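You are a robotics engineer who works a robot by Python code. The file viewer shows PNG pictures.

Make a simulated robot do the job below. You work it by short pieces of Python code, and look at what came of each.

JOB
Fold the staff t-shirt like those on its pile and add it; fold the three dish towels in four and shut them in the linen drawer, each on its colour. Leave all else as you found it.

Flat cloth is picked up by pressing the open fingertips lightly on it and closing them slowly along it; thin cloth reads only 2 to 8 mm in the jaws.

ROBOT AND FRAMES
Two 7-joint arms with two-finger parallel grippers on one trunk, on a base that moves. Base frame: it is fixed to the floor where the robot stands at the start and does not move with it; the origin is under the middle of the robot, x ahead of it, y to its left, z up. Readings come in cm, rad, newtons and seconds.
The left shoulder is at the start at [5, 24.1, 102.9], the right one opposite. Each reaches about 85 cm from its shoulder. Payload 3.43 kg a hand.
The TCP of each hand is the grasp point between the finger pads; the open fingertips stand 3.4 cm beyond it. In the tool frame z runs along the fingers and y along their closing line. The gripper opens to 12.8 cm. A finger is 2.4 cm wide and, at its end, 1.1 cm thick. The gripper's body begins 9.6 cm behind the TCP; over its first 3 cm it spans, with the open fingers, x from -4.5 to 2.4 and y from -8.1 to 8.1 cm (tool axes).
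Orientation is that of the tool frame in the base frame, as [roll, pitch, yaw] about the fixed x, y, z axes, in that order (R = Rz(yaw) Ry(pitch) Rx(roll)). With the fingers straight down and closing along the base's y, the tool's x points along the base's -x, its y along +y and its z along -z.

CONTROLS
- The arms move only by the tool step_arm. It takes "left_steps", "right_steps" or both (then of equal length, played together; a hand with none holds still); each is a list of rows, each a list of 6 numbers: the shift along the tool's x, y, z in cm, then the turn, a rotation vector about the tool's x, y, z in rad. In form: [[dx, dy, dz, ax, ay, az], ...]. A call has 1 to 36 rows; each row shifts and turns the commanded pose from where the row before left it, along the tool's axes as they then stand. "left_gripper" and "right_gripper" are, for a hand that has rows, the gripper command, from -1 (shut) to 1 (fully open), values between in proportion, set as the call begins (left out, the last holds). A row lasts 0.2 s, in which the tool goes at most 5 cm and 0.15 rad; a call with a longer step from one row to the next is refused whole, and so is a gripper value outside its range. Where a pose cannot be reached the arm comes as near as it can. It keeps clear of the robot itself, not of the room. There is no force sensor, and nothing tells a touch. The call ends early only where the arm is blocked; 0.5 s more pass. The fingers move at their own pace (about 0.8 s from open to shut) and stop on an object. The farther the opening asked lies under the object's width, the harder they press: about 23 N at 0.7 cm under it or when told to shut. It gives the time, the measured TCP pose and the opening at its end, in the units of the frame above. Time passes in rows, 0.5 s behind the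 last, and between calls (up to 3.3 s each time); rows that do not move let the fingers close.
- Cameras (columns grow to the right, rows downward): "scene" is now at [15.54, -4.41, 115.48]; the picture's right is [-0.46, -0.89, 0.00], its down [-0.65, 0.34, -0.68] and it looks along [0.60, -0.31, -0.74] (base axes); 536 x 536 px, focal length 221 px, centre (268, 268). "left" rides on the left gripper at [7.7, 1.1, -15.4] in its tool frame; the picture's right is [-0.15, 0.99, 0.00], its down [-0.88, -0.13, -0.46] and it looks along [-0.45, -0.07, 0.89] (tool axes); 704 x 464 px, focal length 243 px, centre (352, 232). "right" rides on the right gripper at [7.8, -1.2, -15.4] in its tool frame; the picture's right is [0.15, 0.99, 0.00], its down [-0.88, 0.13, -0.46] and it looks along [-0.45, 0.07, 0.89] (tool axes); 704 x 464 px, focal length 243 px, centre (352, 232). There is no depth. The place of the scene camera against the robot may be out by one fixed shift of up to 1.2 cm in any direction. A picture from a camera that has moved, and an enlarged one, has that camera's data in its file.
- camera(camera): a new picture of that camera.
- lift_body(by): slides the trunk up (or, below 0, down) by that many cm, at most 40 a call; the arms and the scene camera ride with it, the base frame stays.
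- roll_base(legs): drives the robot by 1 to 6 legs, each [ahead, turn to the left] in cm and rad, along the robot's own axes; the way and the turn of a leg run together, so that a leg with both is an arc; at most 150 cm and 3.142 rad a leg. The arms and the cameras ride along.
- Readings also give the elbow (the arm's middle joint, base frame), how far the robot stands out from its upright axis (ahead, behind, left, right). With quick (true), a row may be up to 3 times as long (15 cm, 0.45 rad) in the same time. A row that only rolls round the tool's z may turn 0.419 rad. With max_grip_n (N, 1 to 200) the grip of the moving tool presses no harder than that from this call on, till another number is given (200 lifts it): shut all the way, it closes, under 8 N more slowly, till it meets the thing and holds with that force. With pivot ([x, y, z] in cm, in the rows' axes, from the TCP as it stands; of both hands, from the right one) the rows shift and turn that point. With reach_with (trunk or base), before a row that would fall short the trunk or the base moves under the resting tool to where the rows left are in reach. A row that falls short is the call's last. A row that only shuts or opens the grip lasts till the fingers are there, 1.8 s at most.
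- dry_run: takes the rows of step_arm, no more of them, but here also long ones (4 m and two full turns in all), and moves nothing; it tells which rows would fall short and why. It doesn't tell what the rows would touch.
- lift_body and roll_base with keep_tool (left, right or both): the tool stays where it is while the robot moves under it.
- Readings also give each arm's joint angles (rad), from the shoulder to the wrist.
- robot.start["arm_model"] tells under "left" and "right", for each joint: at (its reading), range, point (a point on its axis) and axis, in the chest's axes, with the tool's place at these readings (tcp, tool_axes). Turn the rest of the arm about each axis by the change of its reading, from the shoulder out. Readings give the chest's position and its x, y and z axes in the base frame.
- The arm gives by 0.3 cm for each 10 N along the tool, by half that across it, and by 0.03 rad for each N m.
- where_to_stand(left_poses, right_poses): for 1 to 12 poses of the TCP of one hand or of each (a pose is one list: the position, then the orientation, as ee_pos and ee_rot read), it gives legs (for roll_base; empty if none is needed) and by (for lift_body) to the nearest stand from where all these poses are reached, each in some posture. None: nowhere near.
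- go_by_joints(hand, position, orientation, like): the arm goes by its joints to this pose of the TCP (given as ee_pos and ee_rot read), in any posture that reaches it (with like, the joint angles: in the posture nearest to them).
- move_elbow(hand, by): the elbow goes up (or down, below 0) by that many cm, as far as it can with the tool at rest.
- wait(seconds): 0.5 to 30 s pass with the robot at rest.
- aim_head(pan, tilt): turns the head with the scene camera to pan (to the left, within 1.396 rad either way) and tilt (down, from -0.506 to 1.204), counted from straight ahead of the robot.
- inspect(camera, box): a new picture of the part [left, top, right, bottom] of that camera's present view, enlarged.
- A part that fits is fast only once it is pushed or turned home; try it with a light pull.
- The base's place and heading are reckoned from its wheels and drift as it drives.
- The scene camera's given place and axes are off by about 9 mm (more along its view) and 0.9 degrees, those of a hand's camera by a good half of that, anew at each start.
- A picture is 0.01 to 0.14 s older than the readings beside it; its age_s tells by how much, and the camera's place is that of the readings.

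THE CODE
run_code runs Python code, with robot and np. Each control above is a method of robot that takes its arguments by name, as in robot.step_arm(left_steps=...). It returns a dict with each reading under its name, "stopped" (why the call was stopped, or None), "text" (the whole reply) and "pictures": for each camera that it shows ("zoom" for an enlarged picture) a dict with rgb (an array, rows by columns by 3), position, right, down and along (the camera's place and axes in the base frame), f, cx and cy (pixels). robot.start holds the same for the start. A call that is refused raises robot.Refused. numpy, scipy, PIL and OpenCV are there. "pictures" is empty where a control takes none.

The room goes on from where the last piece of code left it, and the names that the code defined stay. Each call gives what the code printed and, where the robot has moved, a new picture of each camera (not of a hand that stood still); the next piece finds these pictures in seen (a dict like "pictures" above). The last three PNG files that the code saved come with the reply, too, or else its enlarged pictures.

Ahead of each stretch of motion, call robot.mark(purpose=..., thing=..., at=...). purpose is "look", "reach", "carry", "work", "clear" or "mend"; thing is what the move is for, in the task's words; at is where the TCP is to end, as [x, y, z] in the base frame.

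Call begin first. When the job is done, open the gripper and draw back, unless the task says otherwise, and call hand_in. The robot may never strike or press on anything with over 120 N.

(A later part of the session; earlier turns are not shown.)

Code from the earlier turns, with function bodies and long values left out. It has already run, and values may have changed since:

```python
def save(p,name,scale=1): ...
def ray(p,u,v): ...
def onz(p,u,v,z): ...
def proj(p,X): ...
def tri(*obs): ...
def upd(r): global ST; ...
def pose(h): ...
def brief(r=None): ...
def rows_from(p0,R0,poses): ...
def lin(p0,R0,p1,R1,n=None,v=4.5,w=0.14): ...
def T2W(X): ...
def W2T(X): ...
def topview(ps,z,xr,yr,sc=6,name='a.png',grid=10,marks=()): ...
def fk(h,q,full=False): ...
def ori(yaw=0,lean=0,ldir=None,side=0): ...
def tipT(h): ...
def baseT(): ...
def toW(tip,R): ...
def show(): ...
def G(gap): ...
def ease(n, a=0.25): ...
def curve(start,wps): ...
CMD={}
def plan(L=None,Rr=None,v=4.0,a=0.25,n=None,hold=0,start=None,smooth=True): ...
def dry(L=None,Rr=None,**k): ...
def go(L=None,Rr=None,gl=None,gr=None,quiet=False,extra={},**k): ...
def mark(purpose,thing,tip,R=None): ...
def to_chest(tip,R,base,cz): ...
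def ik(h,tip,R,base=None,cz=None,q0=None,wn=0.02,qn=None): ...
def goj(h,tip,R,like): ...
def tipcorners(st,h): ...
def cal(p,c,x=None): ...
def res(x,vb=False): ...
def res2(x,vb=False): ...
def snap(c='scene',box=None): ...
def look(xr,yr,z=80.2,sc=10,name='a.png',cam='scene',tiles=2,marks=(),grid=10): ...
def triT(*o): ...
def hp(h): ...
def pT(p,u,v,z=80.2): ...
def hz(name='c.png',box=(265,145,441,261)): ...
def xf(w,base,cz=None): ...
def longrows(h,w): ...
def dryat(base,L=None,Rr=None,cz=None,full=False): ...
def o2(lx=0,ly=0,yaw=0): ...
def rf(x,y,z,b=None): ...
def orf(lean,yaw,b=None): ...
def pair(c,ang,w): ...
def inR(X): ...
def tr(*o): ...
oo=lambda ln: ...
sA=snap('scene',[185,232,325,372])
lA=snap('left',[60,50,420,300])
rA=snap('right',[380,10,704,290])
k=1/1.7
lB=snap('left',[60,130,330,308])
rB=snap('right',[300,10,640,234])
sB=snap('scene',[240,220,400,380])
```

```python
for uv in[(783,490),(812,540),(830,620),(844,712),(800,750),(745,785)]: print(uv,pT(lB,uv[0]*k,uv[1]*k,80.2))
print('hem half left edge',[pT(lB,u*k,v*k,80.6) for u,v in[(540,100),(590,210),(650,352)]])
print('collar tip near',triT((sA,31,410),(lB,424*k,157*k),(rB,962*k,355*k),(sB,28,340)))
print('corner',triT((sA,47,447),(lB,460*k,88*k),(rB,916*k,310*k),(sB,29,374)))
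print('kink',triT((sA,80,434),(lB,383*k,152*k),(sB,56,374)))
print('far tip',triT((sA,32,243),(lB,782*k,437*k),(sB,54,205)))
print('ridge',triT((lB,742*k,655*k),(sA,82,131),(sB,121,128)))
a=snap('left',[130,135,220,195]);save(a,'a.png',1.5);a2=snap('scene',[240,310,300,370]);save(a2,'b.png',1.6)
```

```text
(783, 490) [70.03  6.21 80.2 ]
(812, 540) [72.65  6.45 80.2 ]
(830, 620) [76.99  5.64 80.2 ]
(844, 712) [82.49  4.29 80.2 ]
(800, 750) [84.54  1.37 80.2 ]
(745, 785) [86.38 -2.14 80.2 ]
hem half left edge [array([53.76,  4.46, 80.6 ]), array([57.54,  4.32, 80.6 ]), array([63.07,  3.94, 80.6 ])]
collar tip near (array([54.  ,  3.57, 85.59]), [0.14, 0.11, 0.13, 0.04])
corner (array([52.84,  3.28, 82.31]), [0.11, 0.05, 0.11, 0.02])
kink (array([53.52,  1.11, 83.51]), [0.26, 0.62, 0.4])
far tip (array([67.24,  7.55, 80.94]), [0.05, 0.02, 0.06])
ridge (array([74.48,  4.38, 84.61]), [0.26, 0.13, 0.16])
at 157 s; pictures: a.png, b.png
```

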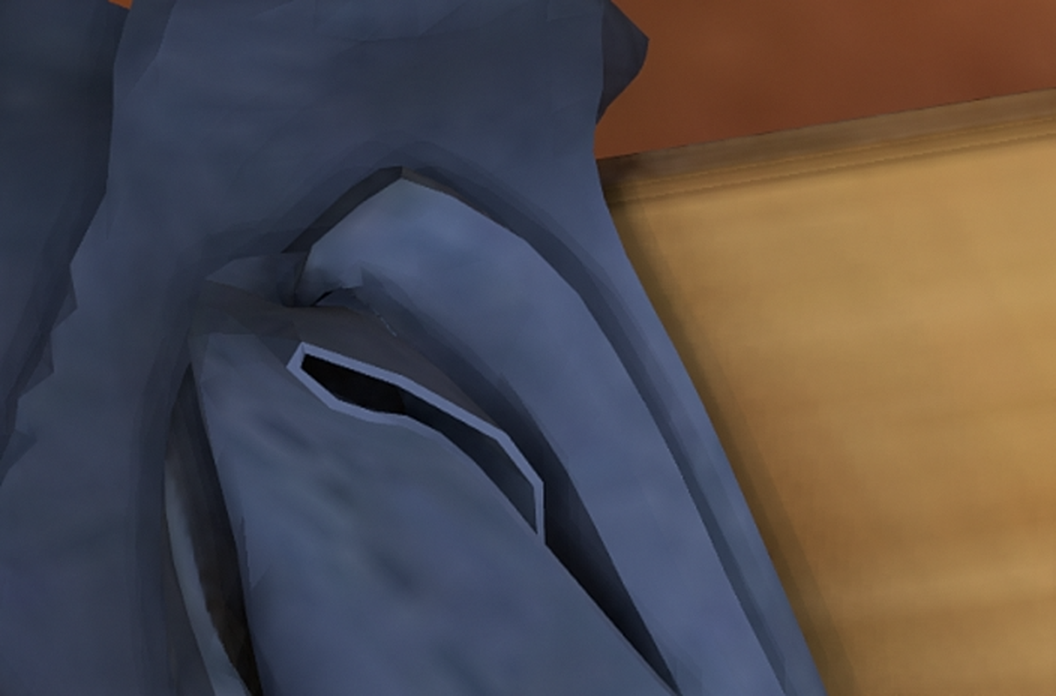

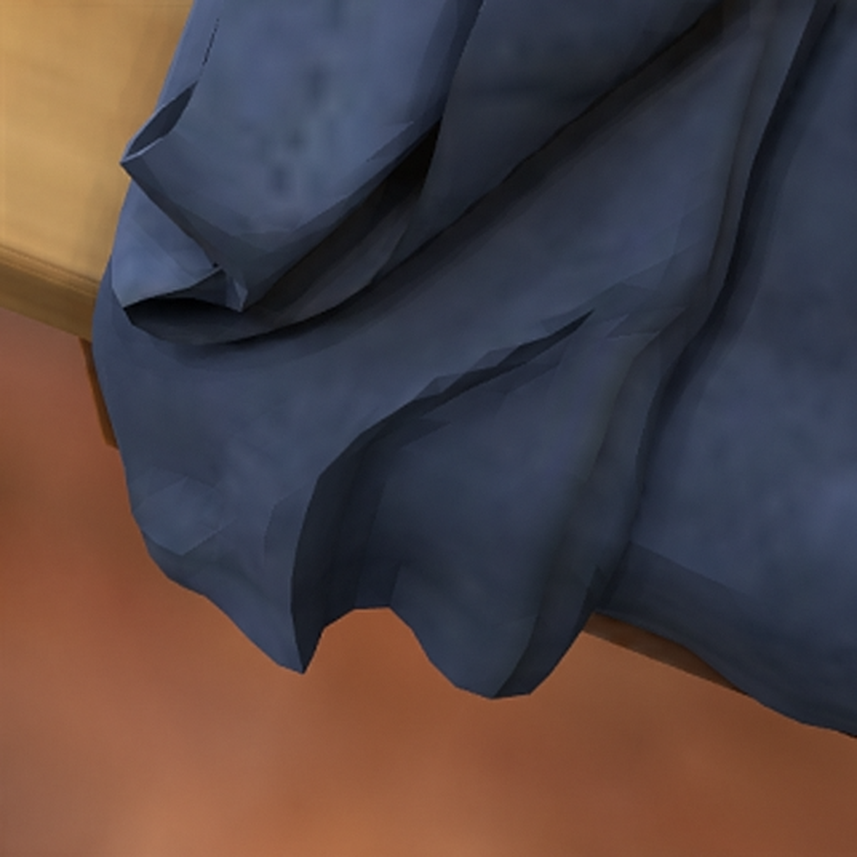

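```python
L=[([55,10,96],o2(2,0)),([54.5,2,89],o2(0,0))];Rr=[([80,-14,96],o2(3,0,10)),([85,-13,91],o2(0,0,0))]
if dry(L,Rr):
    mark('mend','staff t-shirt',[85,-13,91])
    go(L,Rr,gl=5.6,gr=4.0)
    rC=snap('right',[230,60,530,258]);save(rC,'a.png',1.7);lC=snap('left',[250,120,480,272]);save(lC,'b.png',1.5)
    sC=snap('scene',[300,230,380,310]);save(sC,'c.png',1.7)
```

```text
9 rows: every row is in reach
 err left [-0.17 -0.12 -0.08] 0.3 deg
 err right [ 0.05  0.05 -0.31] 0.1 deg
t 159.0 stopped None baseT [ 23.94 -13.52   0.37] chest z 120.97
  left tip [54.33  1.88 88.92] z [ 0.  0. -1.] x [-1. -0. -0.] gap 5.57 elb [ 43.  30. 115.] q [ 1.36  0.37 -1.54  2.01  1.38 -1.62  1.26]
  right tip [ 85.05 -12.95  90.69] z [ 0. -0. -1.] x [-1.  0. -0.] gap 4.05 elb [ 67. -37. 115.] q [ 1.34  0.51 -1.26  1.19  1.31 -1.68  1.  ]
at 159 s; pictures: scene, right, left, a.png, b.png, c.png
```

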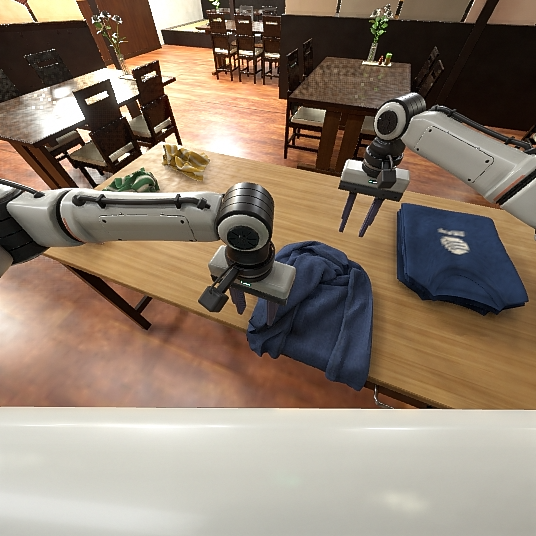

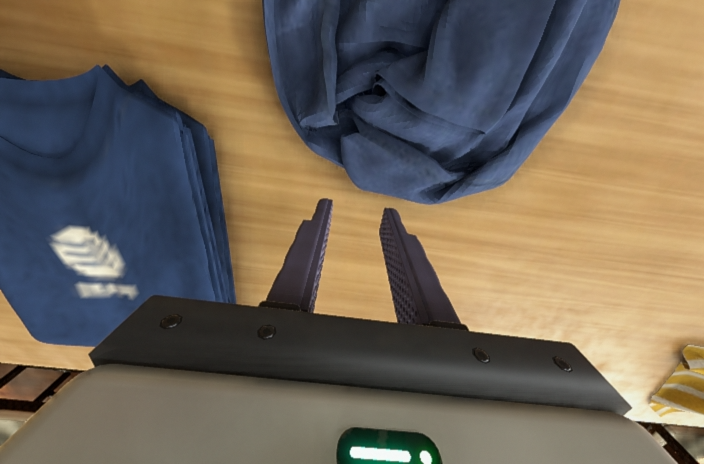

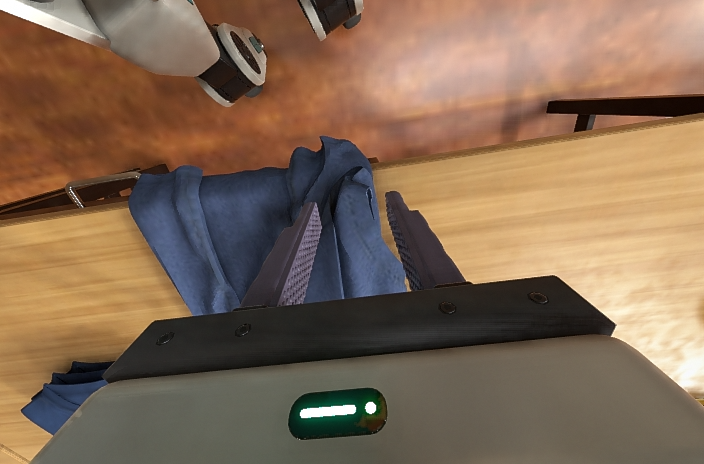

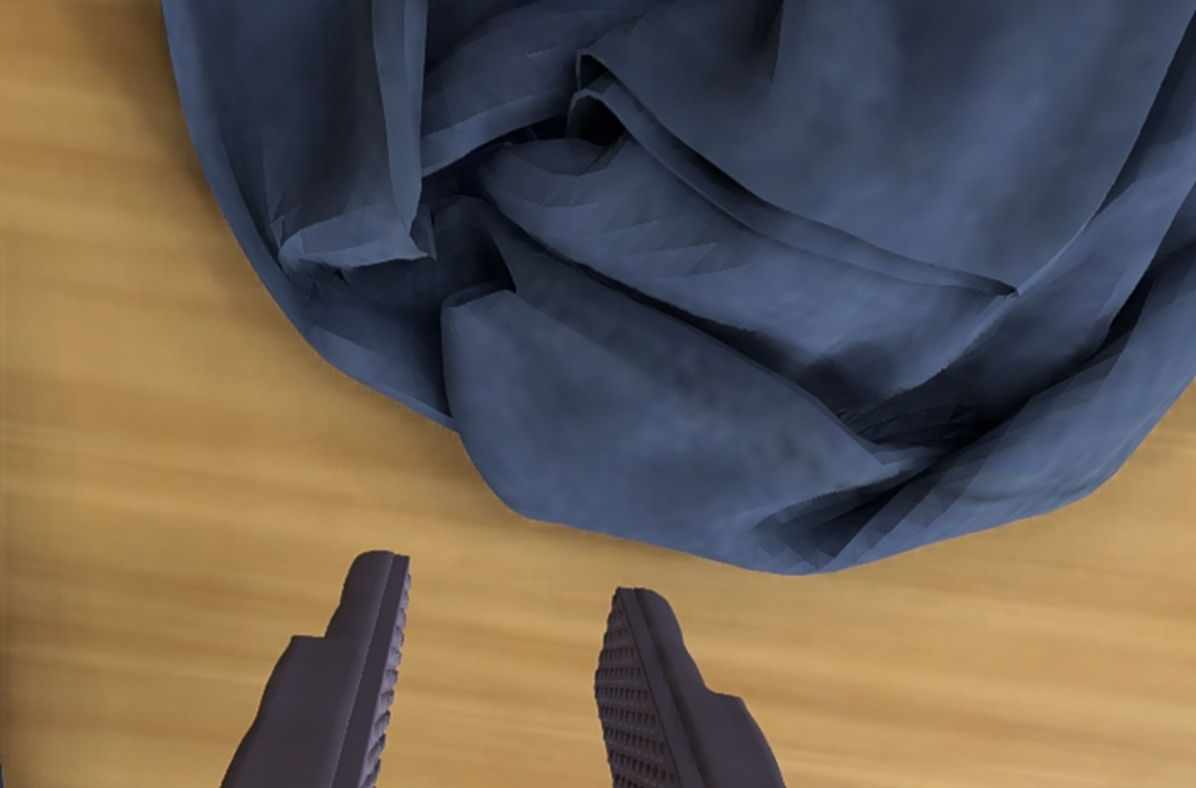

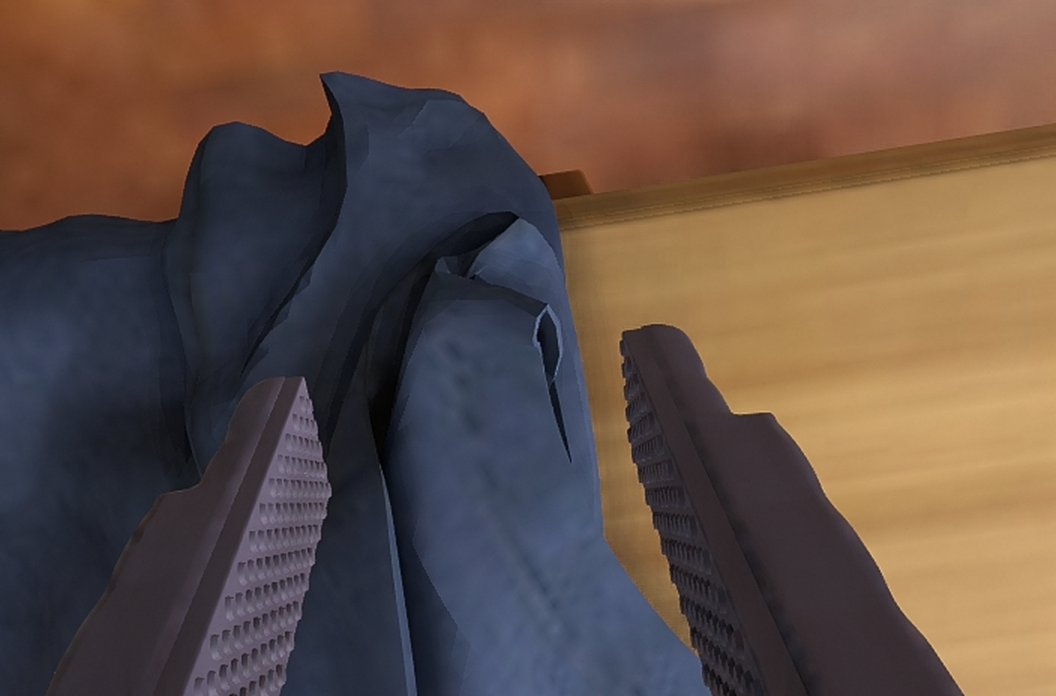

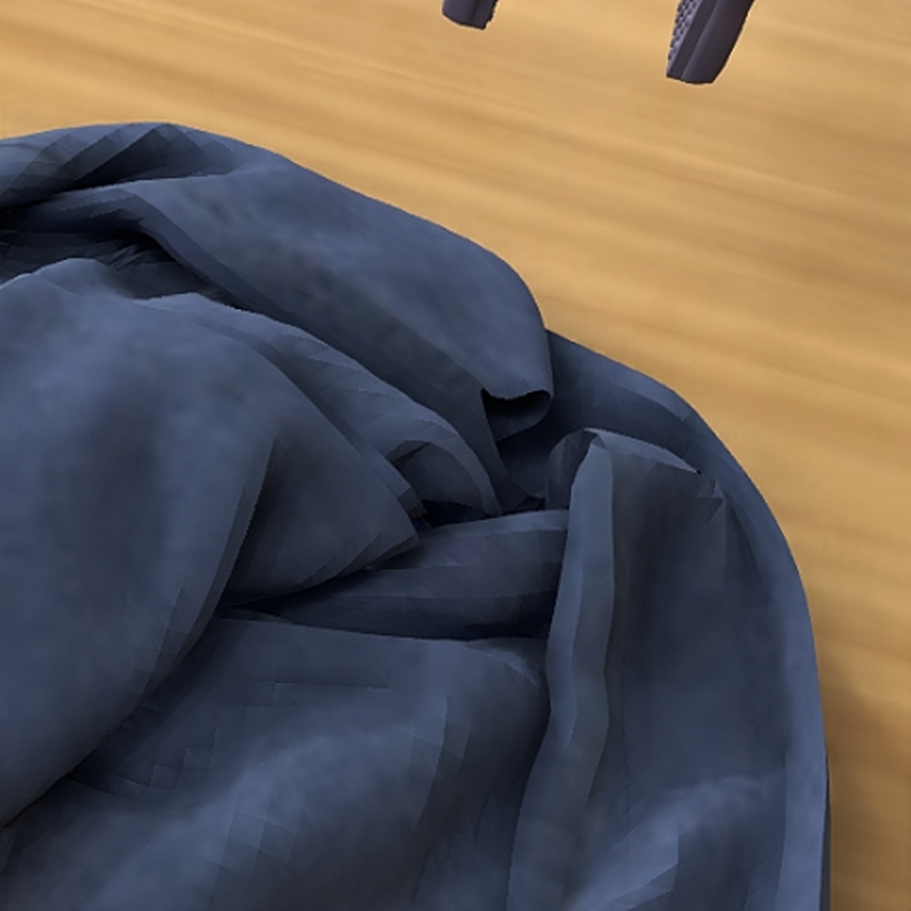

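```python
Rr=[([85,4.5,91],o2(12,0,20))]
if dry(None,Rr):
    mark('mend','staff t-shirt',[85,4.5,91])
    go(None,Rr,gr=3.4)
    rD=snap('right',[230,20,560,238]);save(rD,'a.png',1.7)
    topview([snap('right'),rD],80.3,(62,95),(-20,16),sc=25,name='b.png',grid=5)
```

```text
6 rows: every row is in reach
 err right [ 0.03 -0.08  0.15] 0.3 deg
t 160.7 stopped None baseT [ 23.94 -13.52   0.37] chest z 120.96
  left tip [54.35  1.89 88.94] z [ 0.  0. -1.] x [-1.  0. -0.] gap 5.57 elb [ 43.  30. 115.] q [ 1.37  0.37 -1.53  2.01  1.38 -1.62  1.26]
  right tip [85.03  4.42 91.15] z [ 0.2   0.   -0.98] x [-0.92 -0.34 -0.19] gap 3.44 elb [ 65. -22. 117.] q [ 1.43  0.01 -1.37  0.8   1.14 -1.52  0.78]
at 161 s; pictures: scene, right, a.png, b.png
```

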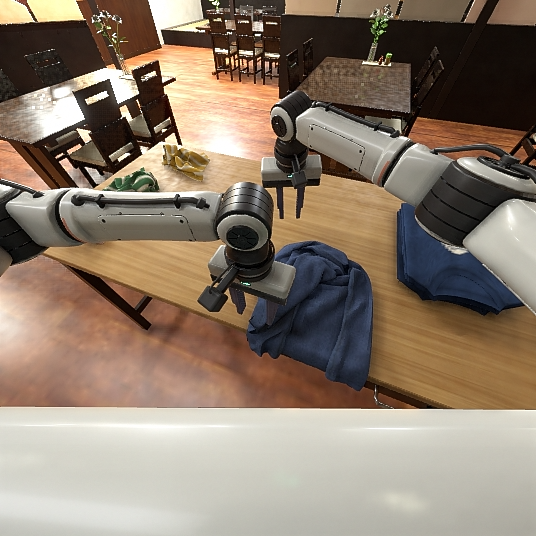

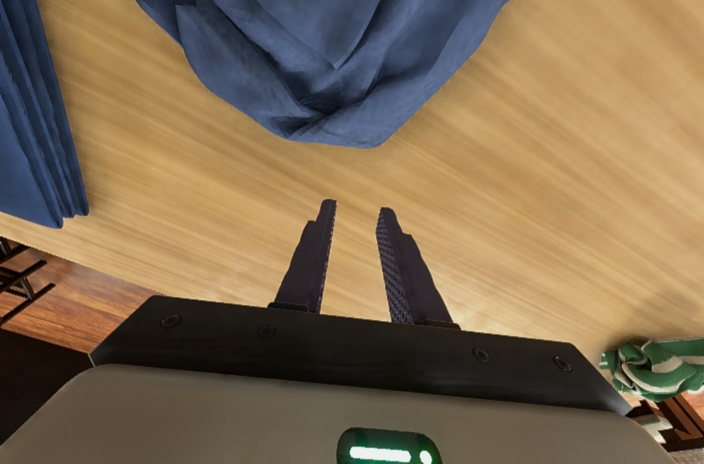

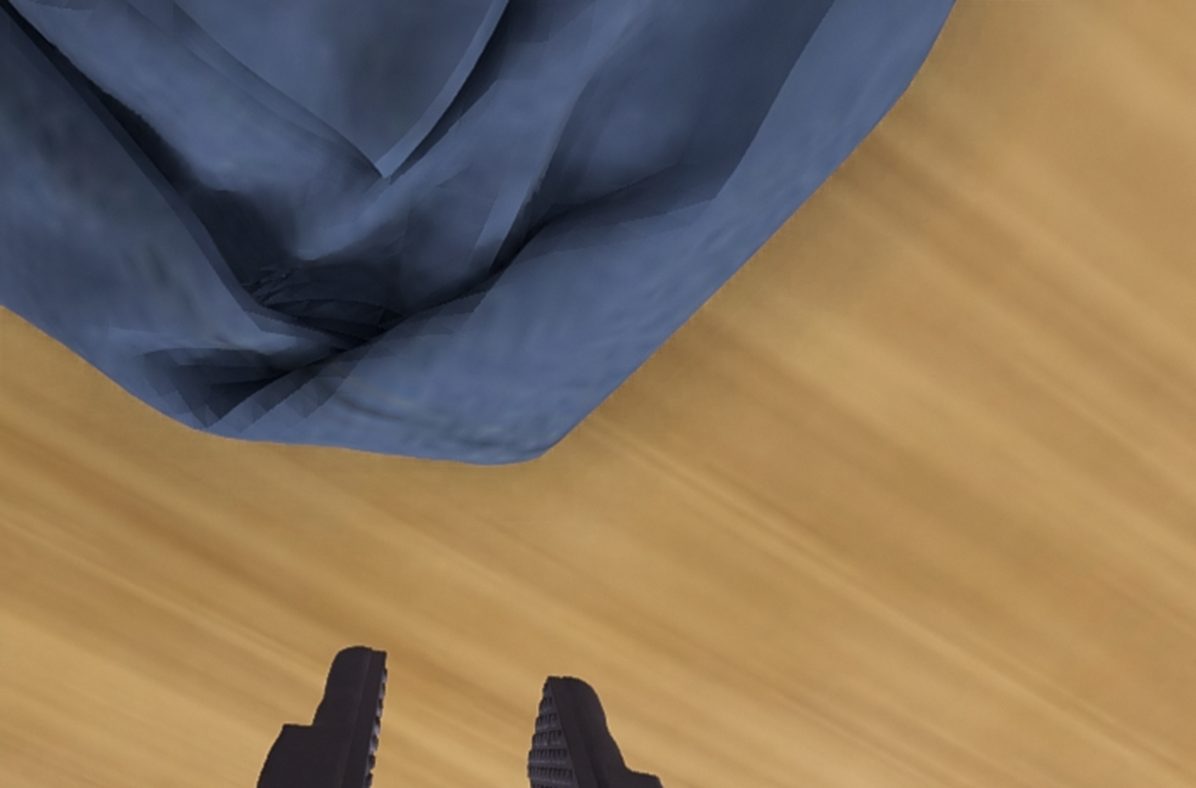

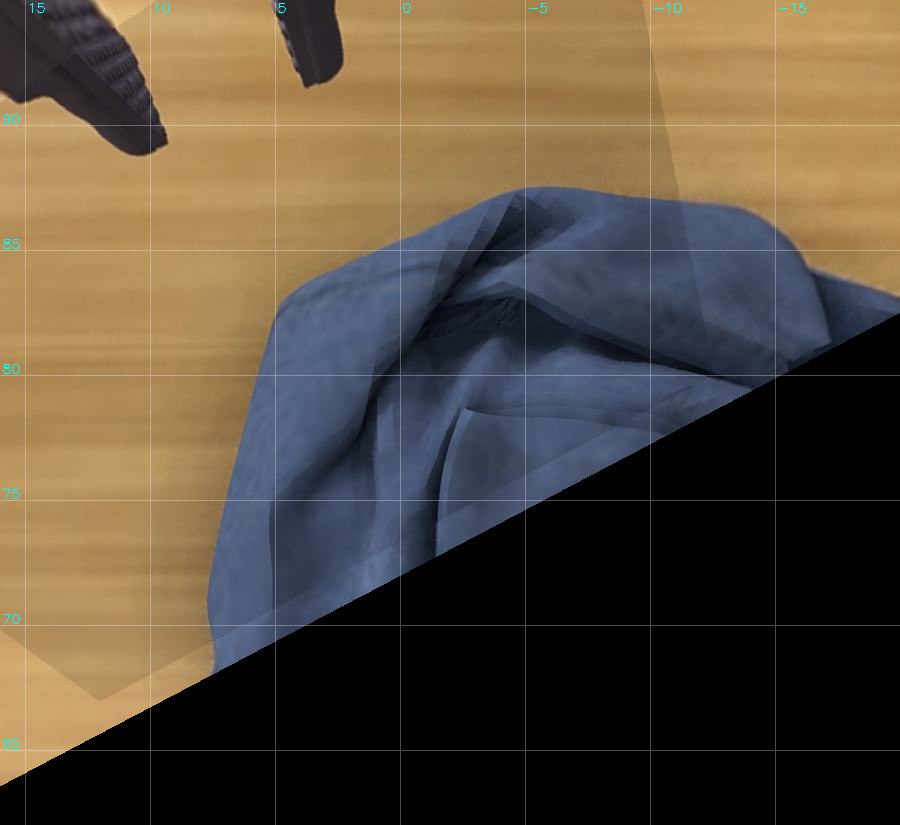

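```python
oF=o2(14,-8,-10)
L=[([54.3,1.8,85],o2()),([54.3,1.8,81.9],o2())];Rr=[([82.3,4.6,85],oF),([81.8,4.15,80.35],oF)]
if dry(L,Rr,v=2):
    mark('mend','staff t-shirt',[81.8,4.15,80.4])
    go(L,Rr,v=2);_=hz('a.png',box=(250,135,470,280))
    go([([54.3,1.8,81.9],o2())],[([81.8,4.3,80.3],oF)],n=2,a=0,hold=3,gl=0,gr=0,start=CMD)
    _=hz('b.png',box=(250,135,470,280))
```

```text
12 rows: every row is in reach
 err left [ 0.11  0.11 -0.01] 0.4 deg
 err right [0.11 0.17 0.18] 0.3 deg
t 163.5 stopped None baseT [ 23.94 -13.51   0.37] chest z 120.85
  left tip [54.41  1.91 81.89] z [ 0.01 -0.01 -1.  ] x [-1. -0. -0.] gap 5.57 elb [ 43.  29. 112.] q [ 1.26  0.37 -1.65  1.95  1.23 -1.49  1.23]
  right tip [81.91  4.32 80.53] z [ 0.25 -0.13 -0.96] x [-0.95  0.14 -0.26] gap 3.44 elb [ 62. -19. 112.] q [ 1.26 -0.12 -1.48  0.68  0.99 -1.45  1.37]
 err left [ 0.06  0.06 -0.02] 0.3 deg
 err right [0.03 0.   0.27] 0.5 deg
t 167.3 stopped None baseT [ 23.94 -13.52   0.37] chest z 120.84
  left tip [54.36  1.86 81.88] z [ 0.   -0.01 -1.  ] x [-1. -0.  0.] gap 0.37 elb [ 43.  30. 112.] q [ 1.26  0.37 -1.65  1.94  1.23 -1.5   1.23]
  right tip [81.83  4.3  80.57] z [ 0.25 -0.14 -0.96] x [-0.95  0.14 -0.27] gap 0.37 elb [ 62. -19. 112.] q [ 1.26 -0.13 -1.48  0.67  0.99 -1.45  1.37]
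at 167 s; pictures: scene, right, left, a.png, b.png
```

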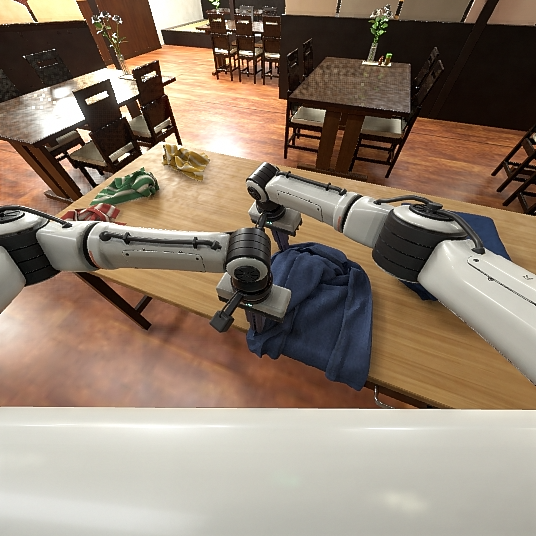

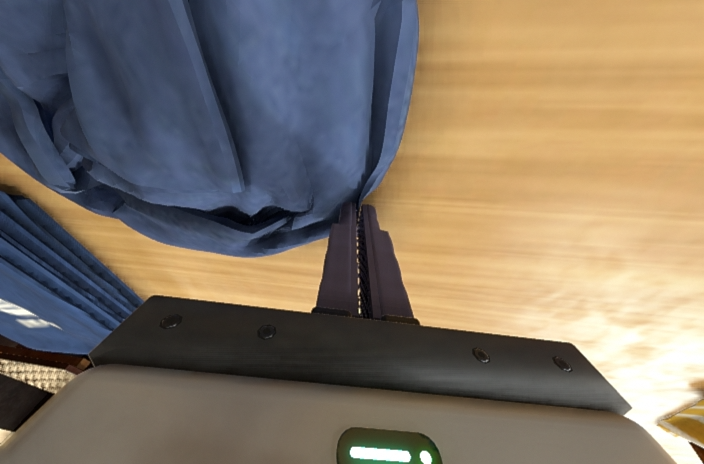

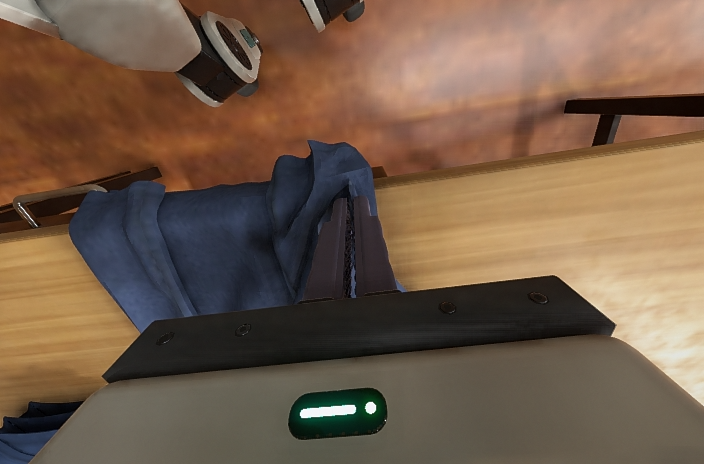

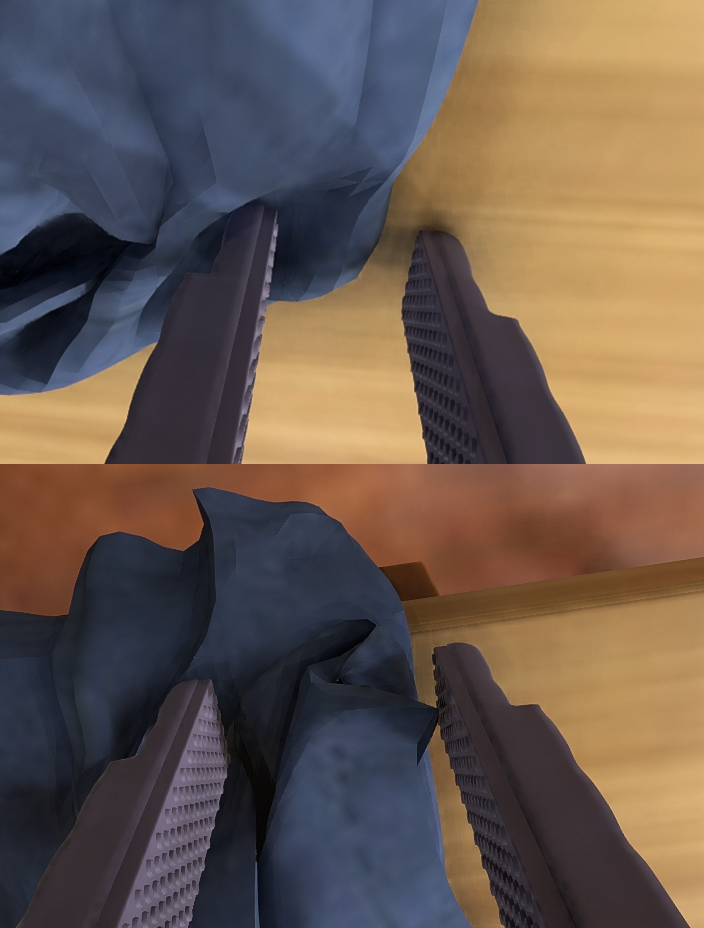

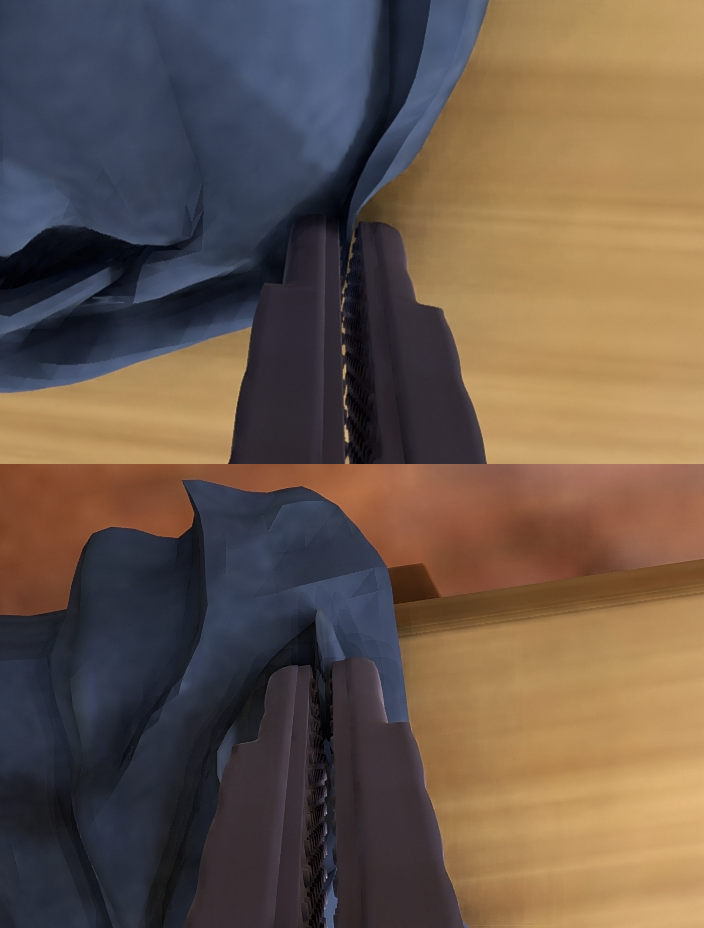

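```python
L=[([56.5,2,91],o2(0,0)),([63.5,4,105],o2(0,0)),([77,3.5,119],o2(12,0))]
Rr=[([82.8,2.5,90],o2(12,-5,-14)),([83.5,-14.5,104],o2(10,0,-50)),([77,-24.5,116.5],o2(20,0,-85))]
if dry(L,Rr,start=CMD,v=2.6):
    mark('mend','staff t-shirt',[77,3.5,119])
    go(L,Rr,start=CMD,v=2.6)
    upd(robot.aim_head(pan=-0.25,tilt=0.8))
    a=snap('scene',[130,110,430,410]);save(a,'a.png',2)
```

```text
23 rows: every row is in reach
 err left [0.08 0.15 0.02] 0.3 deg
 err right [0.03 0.06 0.12] 0.5 deg
t 172.4 stopped None baseT [ 23.94 -13.51   0.37] chest z 120.86
  left tip [ 77.08   3.65 119.02] z [ 0.21 -0.   -0.98] x [-0.98  0.   -0.21] gap 0.4 elb [ 47.  17. 134.] q [ 1.99 -0.06 -1.4   0.8   1.67 -1.78  0.54]
  right tip [ 77.03 -24.44 116.62] z [ 0.35  0.01 -0.94] x [-0.09  1.   -0.03] gap 0.35 elb [ 61. -51. 131.] q [ 2.1   0.98 -1.51  1.91  1.68 -1.84  2.76]
at 174 s; pictures: scene, right, left, a.png
```

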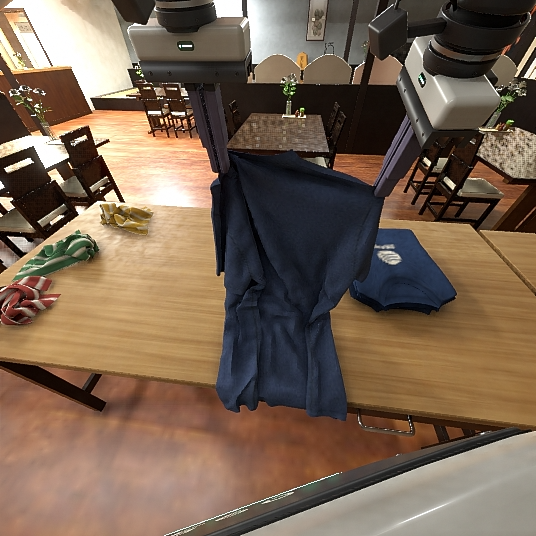

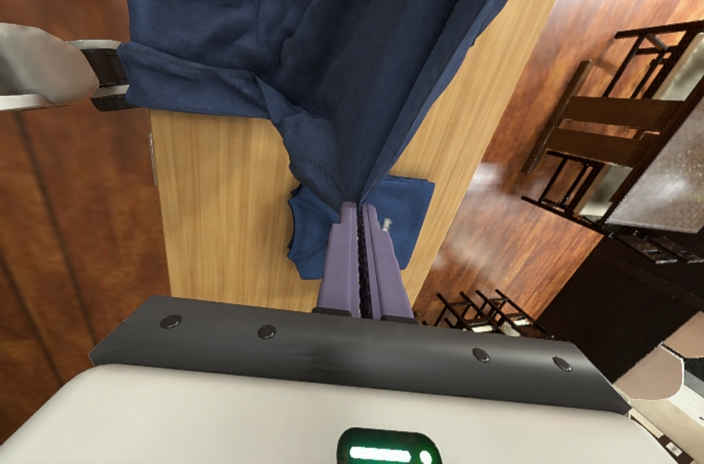

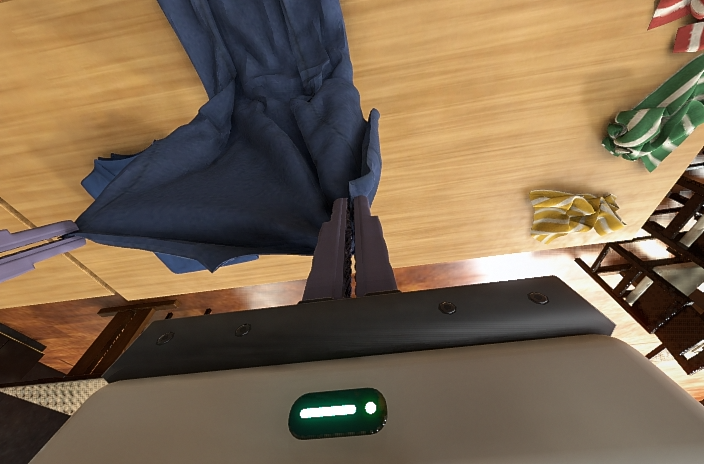

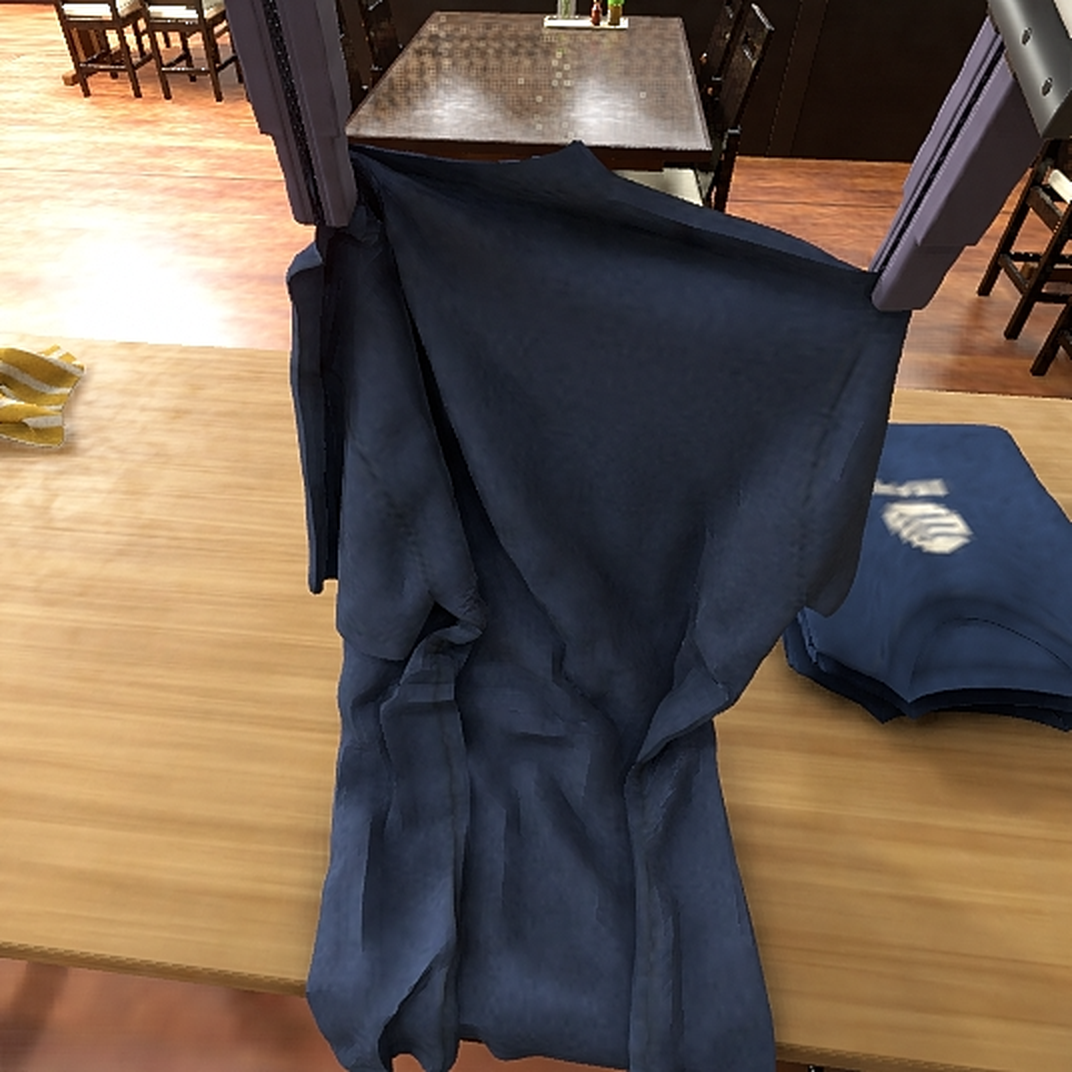

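```python
mark('mend','staff t-shirt',[55,-16,90])
upd(robot.step_arm(left_steps=[[0]*6]*2,left_gripper=G(4.0)))
L=[([72,8,120],o2(10,0)),([60,10,108],o2(12,0))]
if dry(L):
    go(L,quiet=True)
    print(dryat((17,-14.8,-6),[([55,-16.5,92],o2(15,0)),([55,-16.5,80.8],o2(15,0))],[([76,-28,116.5],o2(20,0,-85))]*2))
    r=upd(robot.roll_base(legs=[[-7,-0.47]],keep_tool='right'));show()
    upd(robot.aim_head(pan=0.0,tilt=0.9))
    sA=snap('scene',[215,290,325,400]);save(sA,'a.png',2)
```

```text
8 rows: every row is in reach
every row is in reach
t 181.8 stopped None baseT [ 16.7 -14.5  -0.1] chest z 120.77
  left tip [ 59.65  -9.47 108.04] z [ 0.18 -0.09 -0.98] x [-0.88  0.43 -0.2 ] gap 3.97 elb [ 51.  22. 129.] q [ 1.85  0.6  -1.43  1.96  1.73 -1.64  1.02]
  right tip [ 77.27 -24.07 116.56] z [ 0.34 -0.   -0.94] x [-0.09  1.   -0.03] gap 0.35 elb [ 48. -44. 133.] q [ 1.97  0.14 -1.52  1.04  1.6  -1.62  2.29]
at 183 s; pictures: scene, right, left, a.png
```

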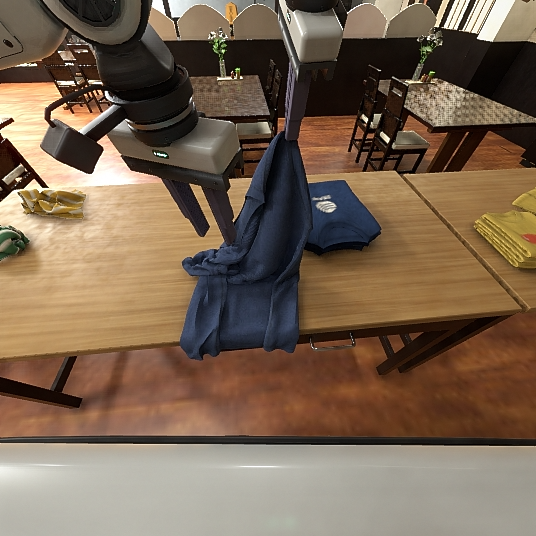

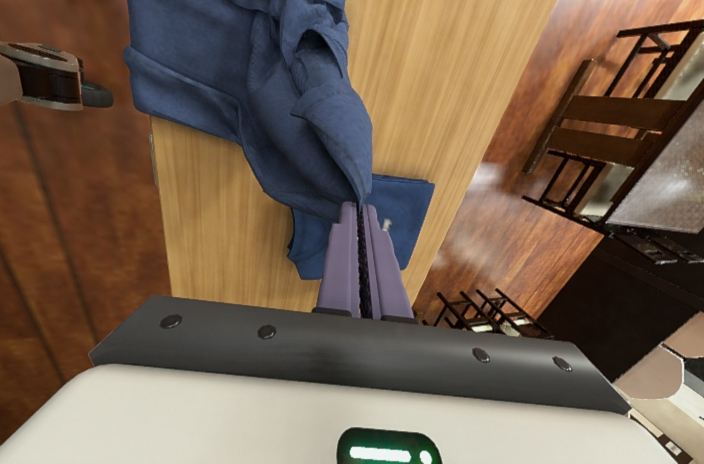

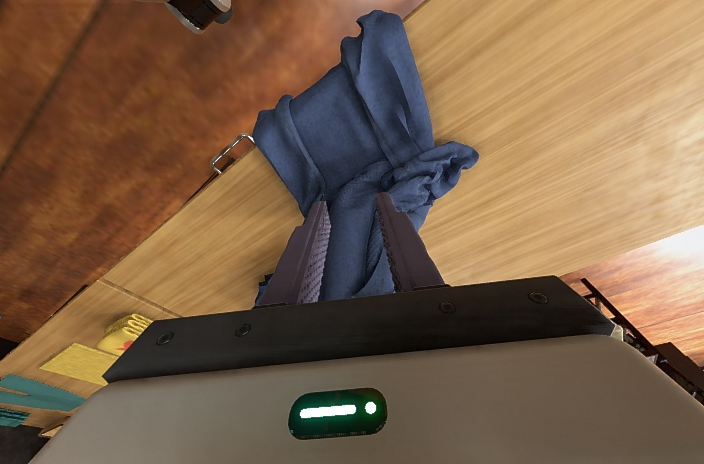

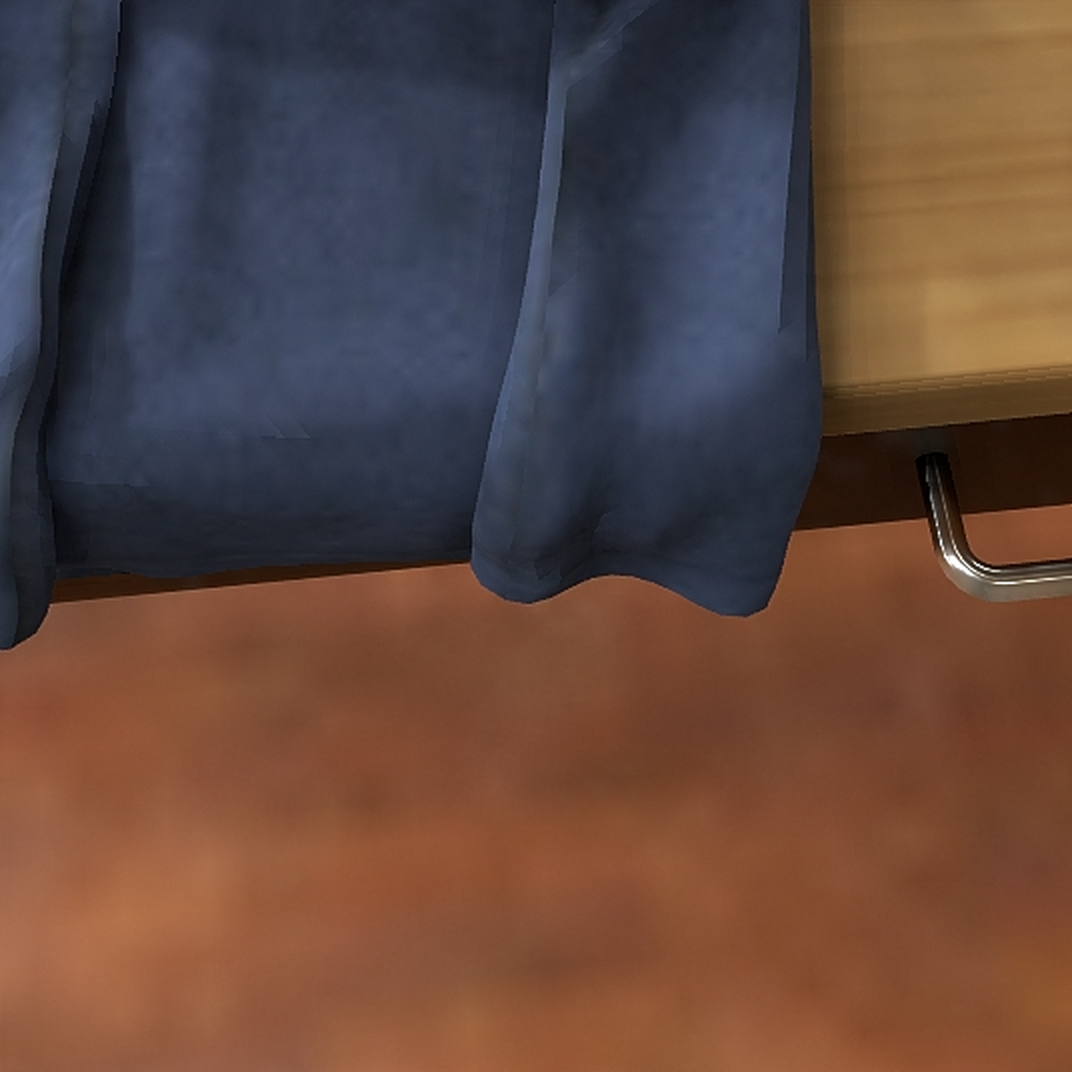

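```python
lA=snap('left',[235,75,365,161]);rA=snap('right',[100,20,260,125]);save(lA,'a.png',1.5);save(rA,'b.png',1.5)
```

```text
at 183 s; pictures: a.png, b.png
```

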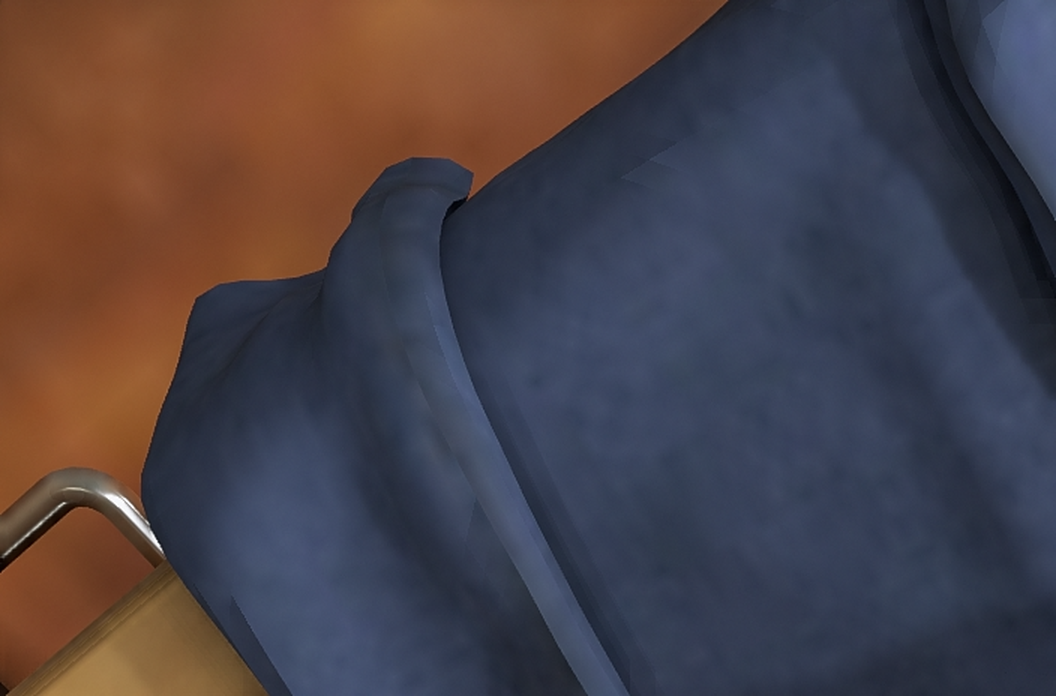

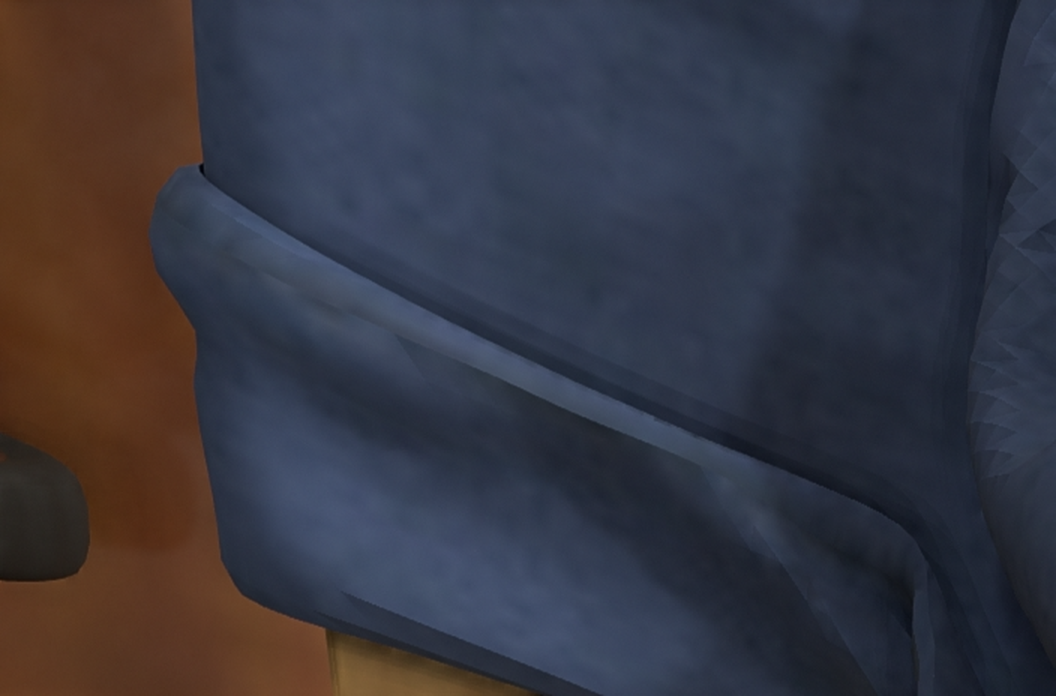

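```python
k=1/1.5
print('end',triT((sA,260,301),(lA,415*k,158*k)))
print('end inner',triT((sA,237,283),(lA,473*k,180*k)))
print('body edge',triT((sA,235,281),(lA,470*k,198*k)))
print('outer',triT((sA,372,308),(lA,197*k,298*k)))
print('on seam',triT((sA,283,38),(lA,470*k,490*k)), triT((sA,283,38),(rA,700*k,470*k)))
print([pT(lA,u*k,v*k,z) for u,v,z in[(385,270,80),(385,270,81),(420,380,81.5)]])
```

```text
end (array([ 51.16, -17.22,  74.4 ]), [0.06, 0.06])
end inner (array([ 52.12, -16.16,  75.03]), [0.09, 0.09])
body edge (array([ 52.21, -16.2 ,  75.47]), [0.28, 0.28])
outer (array([ 50.29, -23.26,  74.53]), [0.07, 0.07])
on seam (array([ 55.93, -17.21,  91.3 ]), [1.97, 1.97]) (array([ 62.3 , -19.8 ,  82.97]), [0.27, 0.27])
[array([ 52.18, -17.63,  80.  ]), array([ 52.14, -17.32,  81.  ]), array([ 54.03, -18.05,  81.5 ])]
at 183 s; pictures: none, as the robot has not moved
```

```python
for ln in (30,22,12):
    oH=o2(ln,0)
    L=[([50,-15,92],o2(ln*.7,0)),([48.8,-17.3,80],oH),([51.7,-17.3,75.2],oH)]
    if dry(L,None,v=3.5):
        mark('mend','staff t-shirt',[51.7,-17.3,75.2],oH)
        go(L,None,v=3.5,gl=3.6);lA=snap('left',[250,120,480,272]);save(lA,'a.png',1.5);break
```

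```text
13 rows: left hand would fall short: row 10 (row 10: the arm would meet the robot's body; short by 2.9 cm and 0.035 rad; another posture of the arm reaches the last pose; with reach_with the robot looks for a place from which the rows are in reach)
13 rows: every row is in reach
 err left [-0.03 -0.08 -0.02] 0.3 deg
t 186.1 stopped None baseT [ 16.7 -14.5  -0.1] chest z 120.94
  left tip [ 51.67 -17.38  75.18] z [ 0.37  0.   -0.93] x [-0.93  0.01 -0.37] gap 3.6 elb [ 54.   7. 113.] q [ 1.36  0.07 -2.12  1.94  0.81 -1.36  2.22]
  right tip [ 77.25 -24.06 116.56] z [ 0.34  0.   -0.94] x [-0.09  1.   -0.03] gap 0.35 elb [ 47. -44. 133.] q [ 1.97  0.14 -1.52  1.04  1.6  -1.62  2.29]
at 186 s; pictures: scene, left, a.png
```

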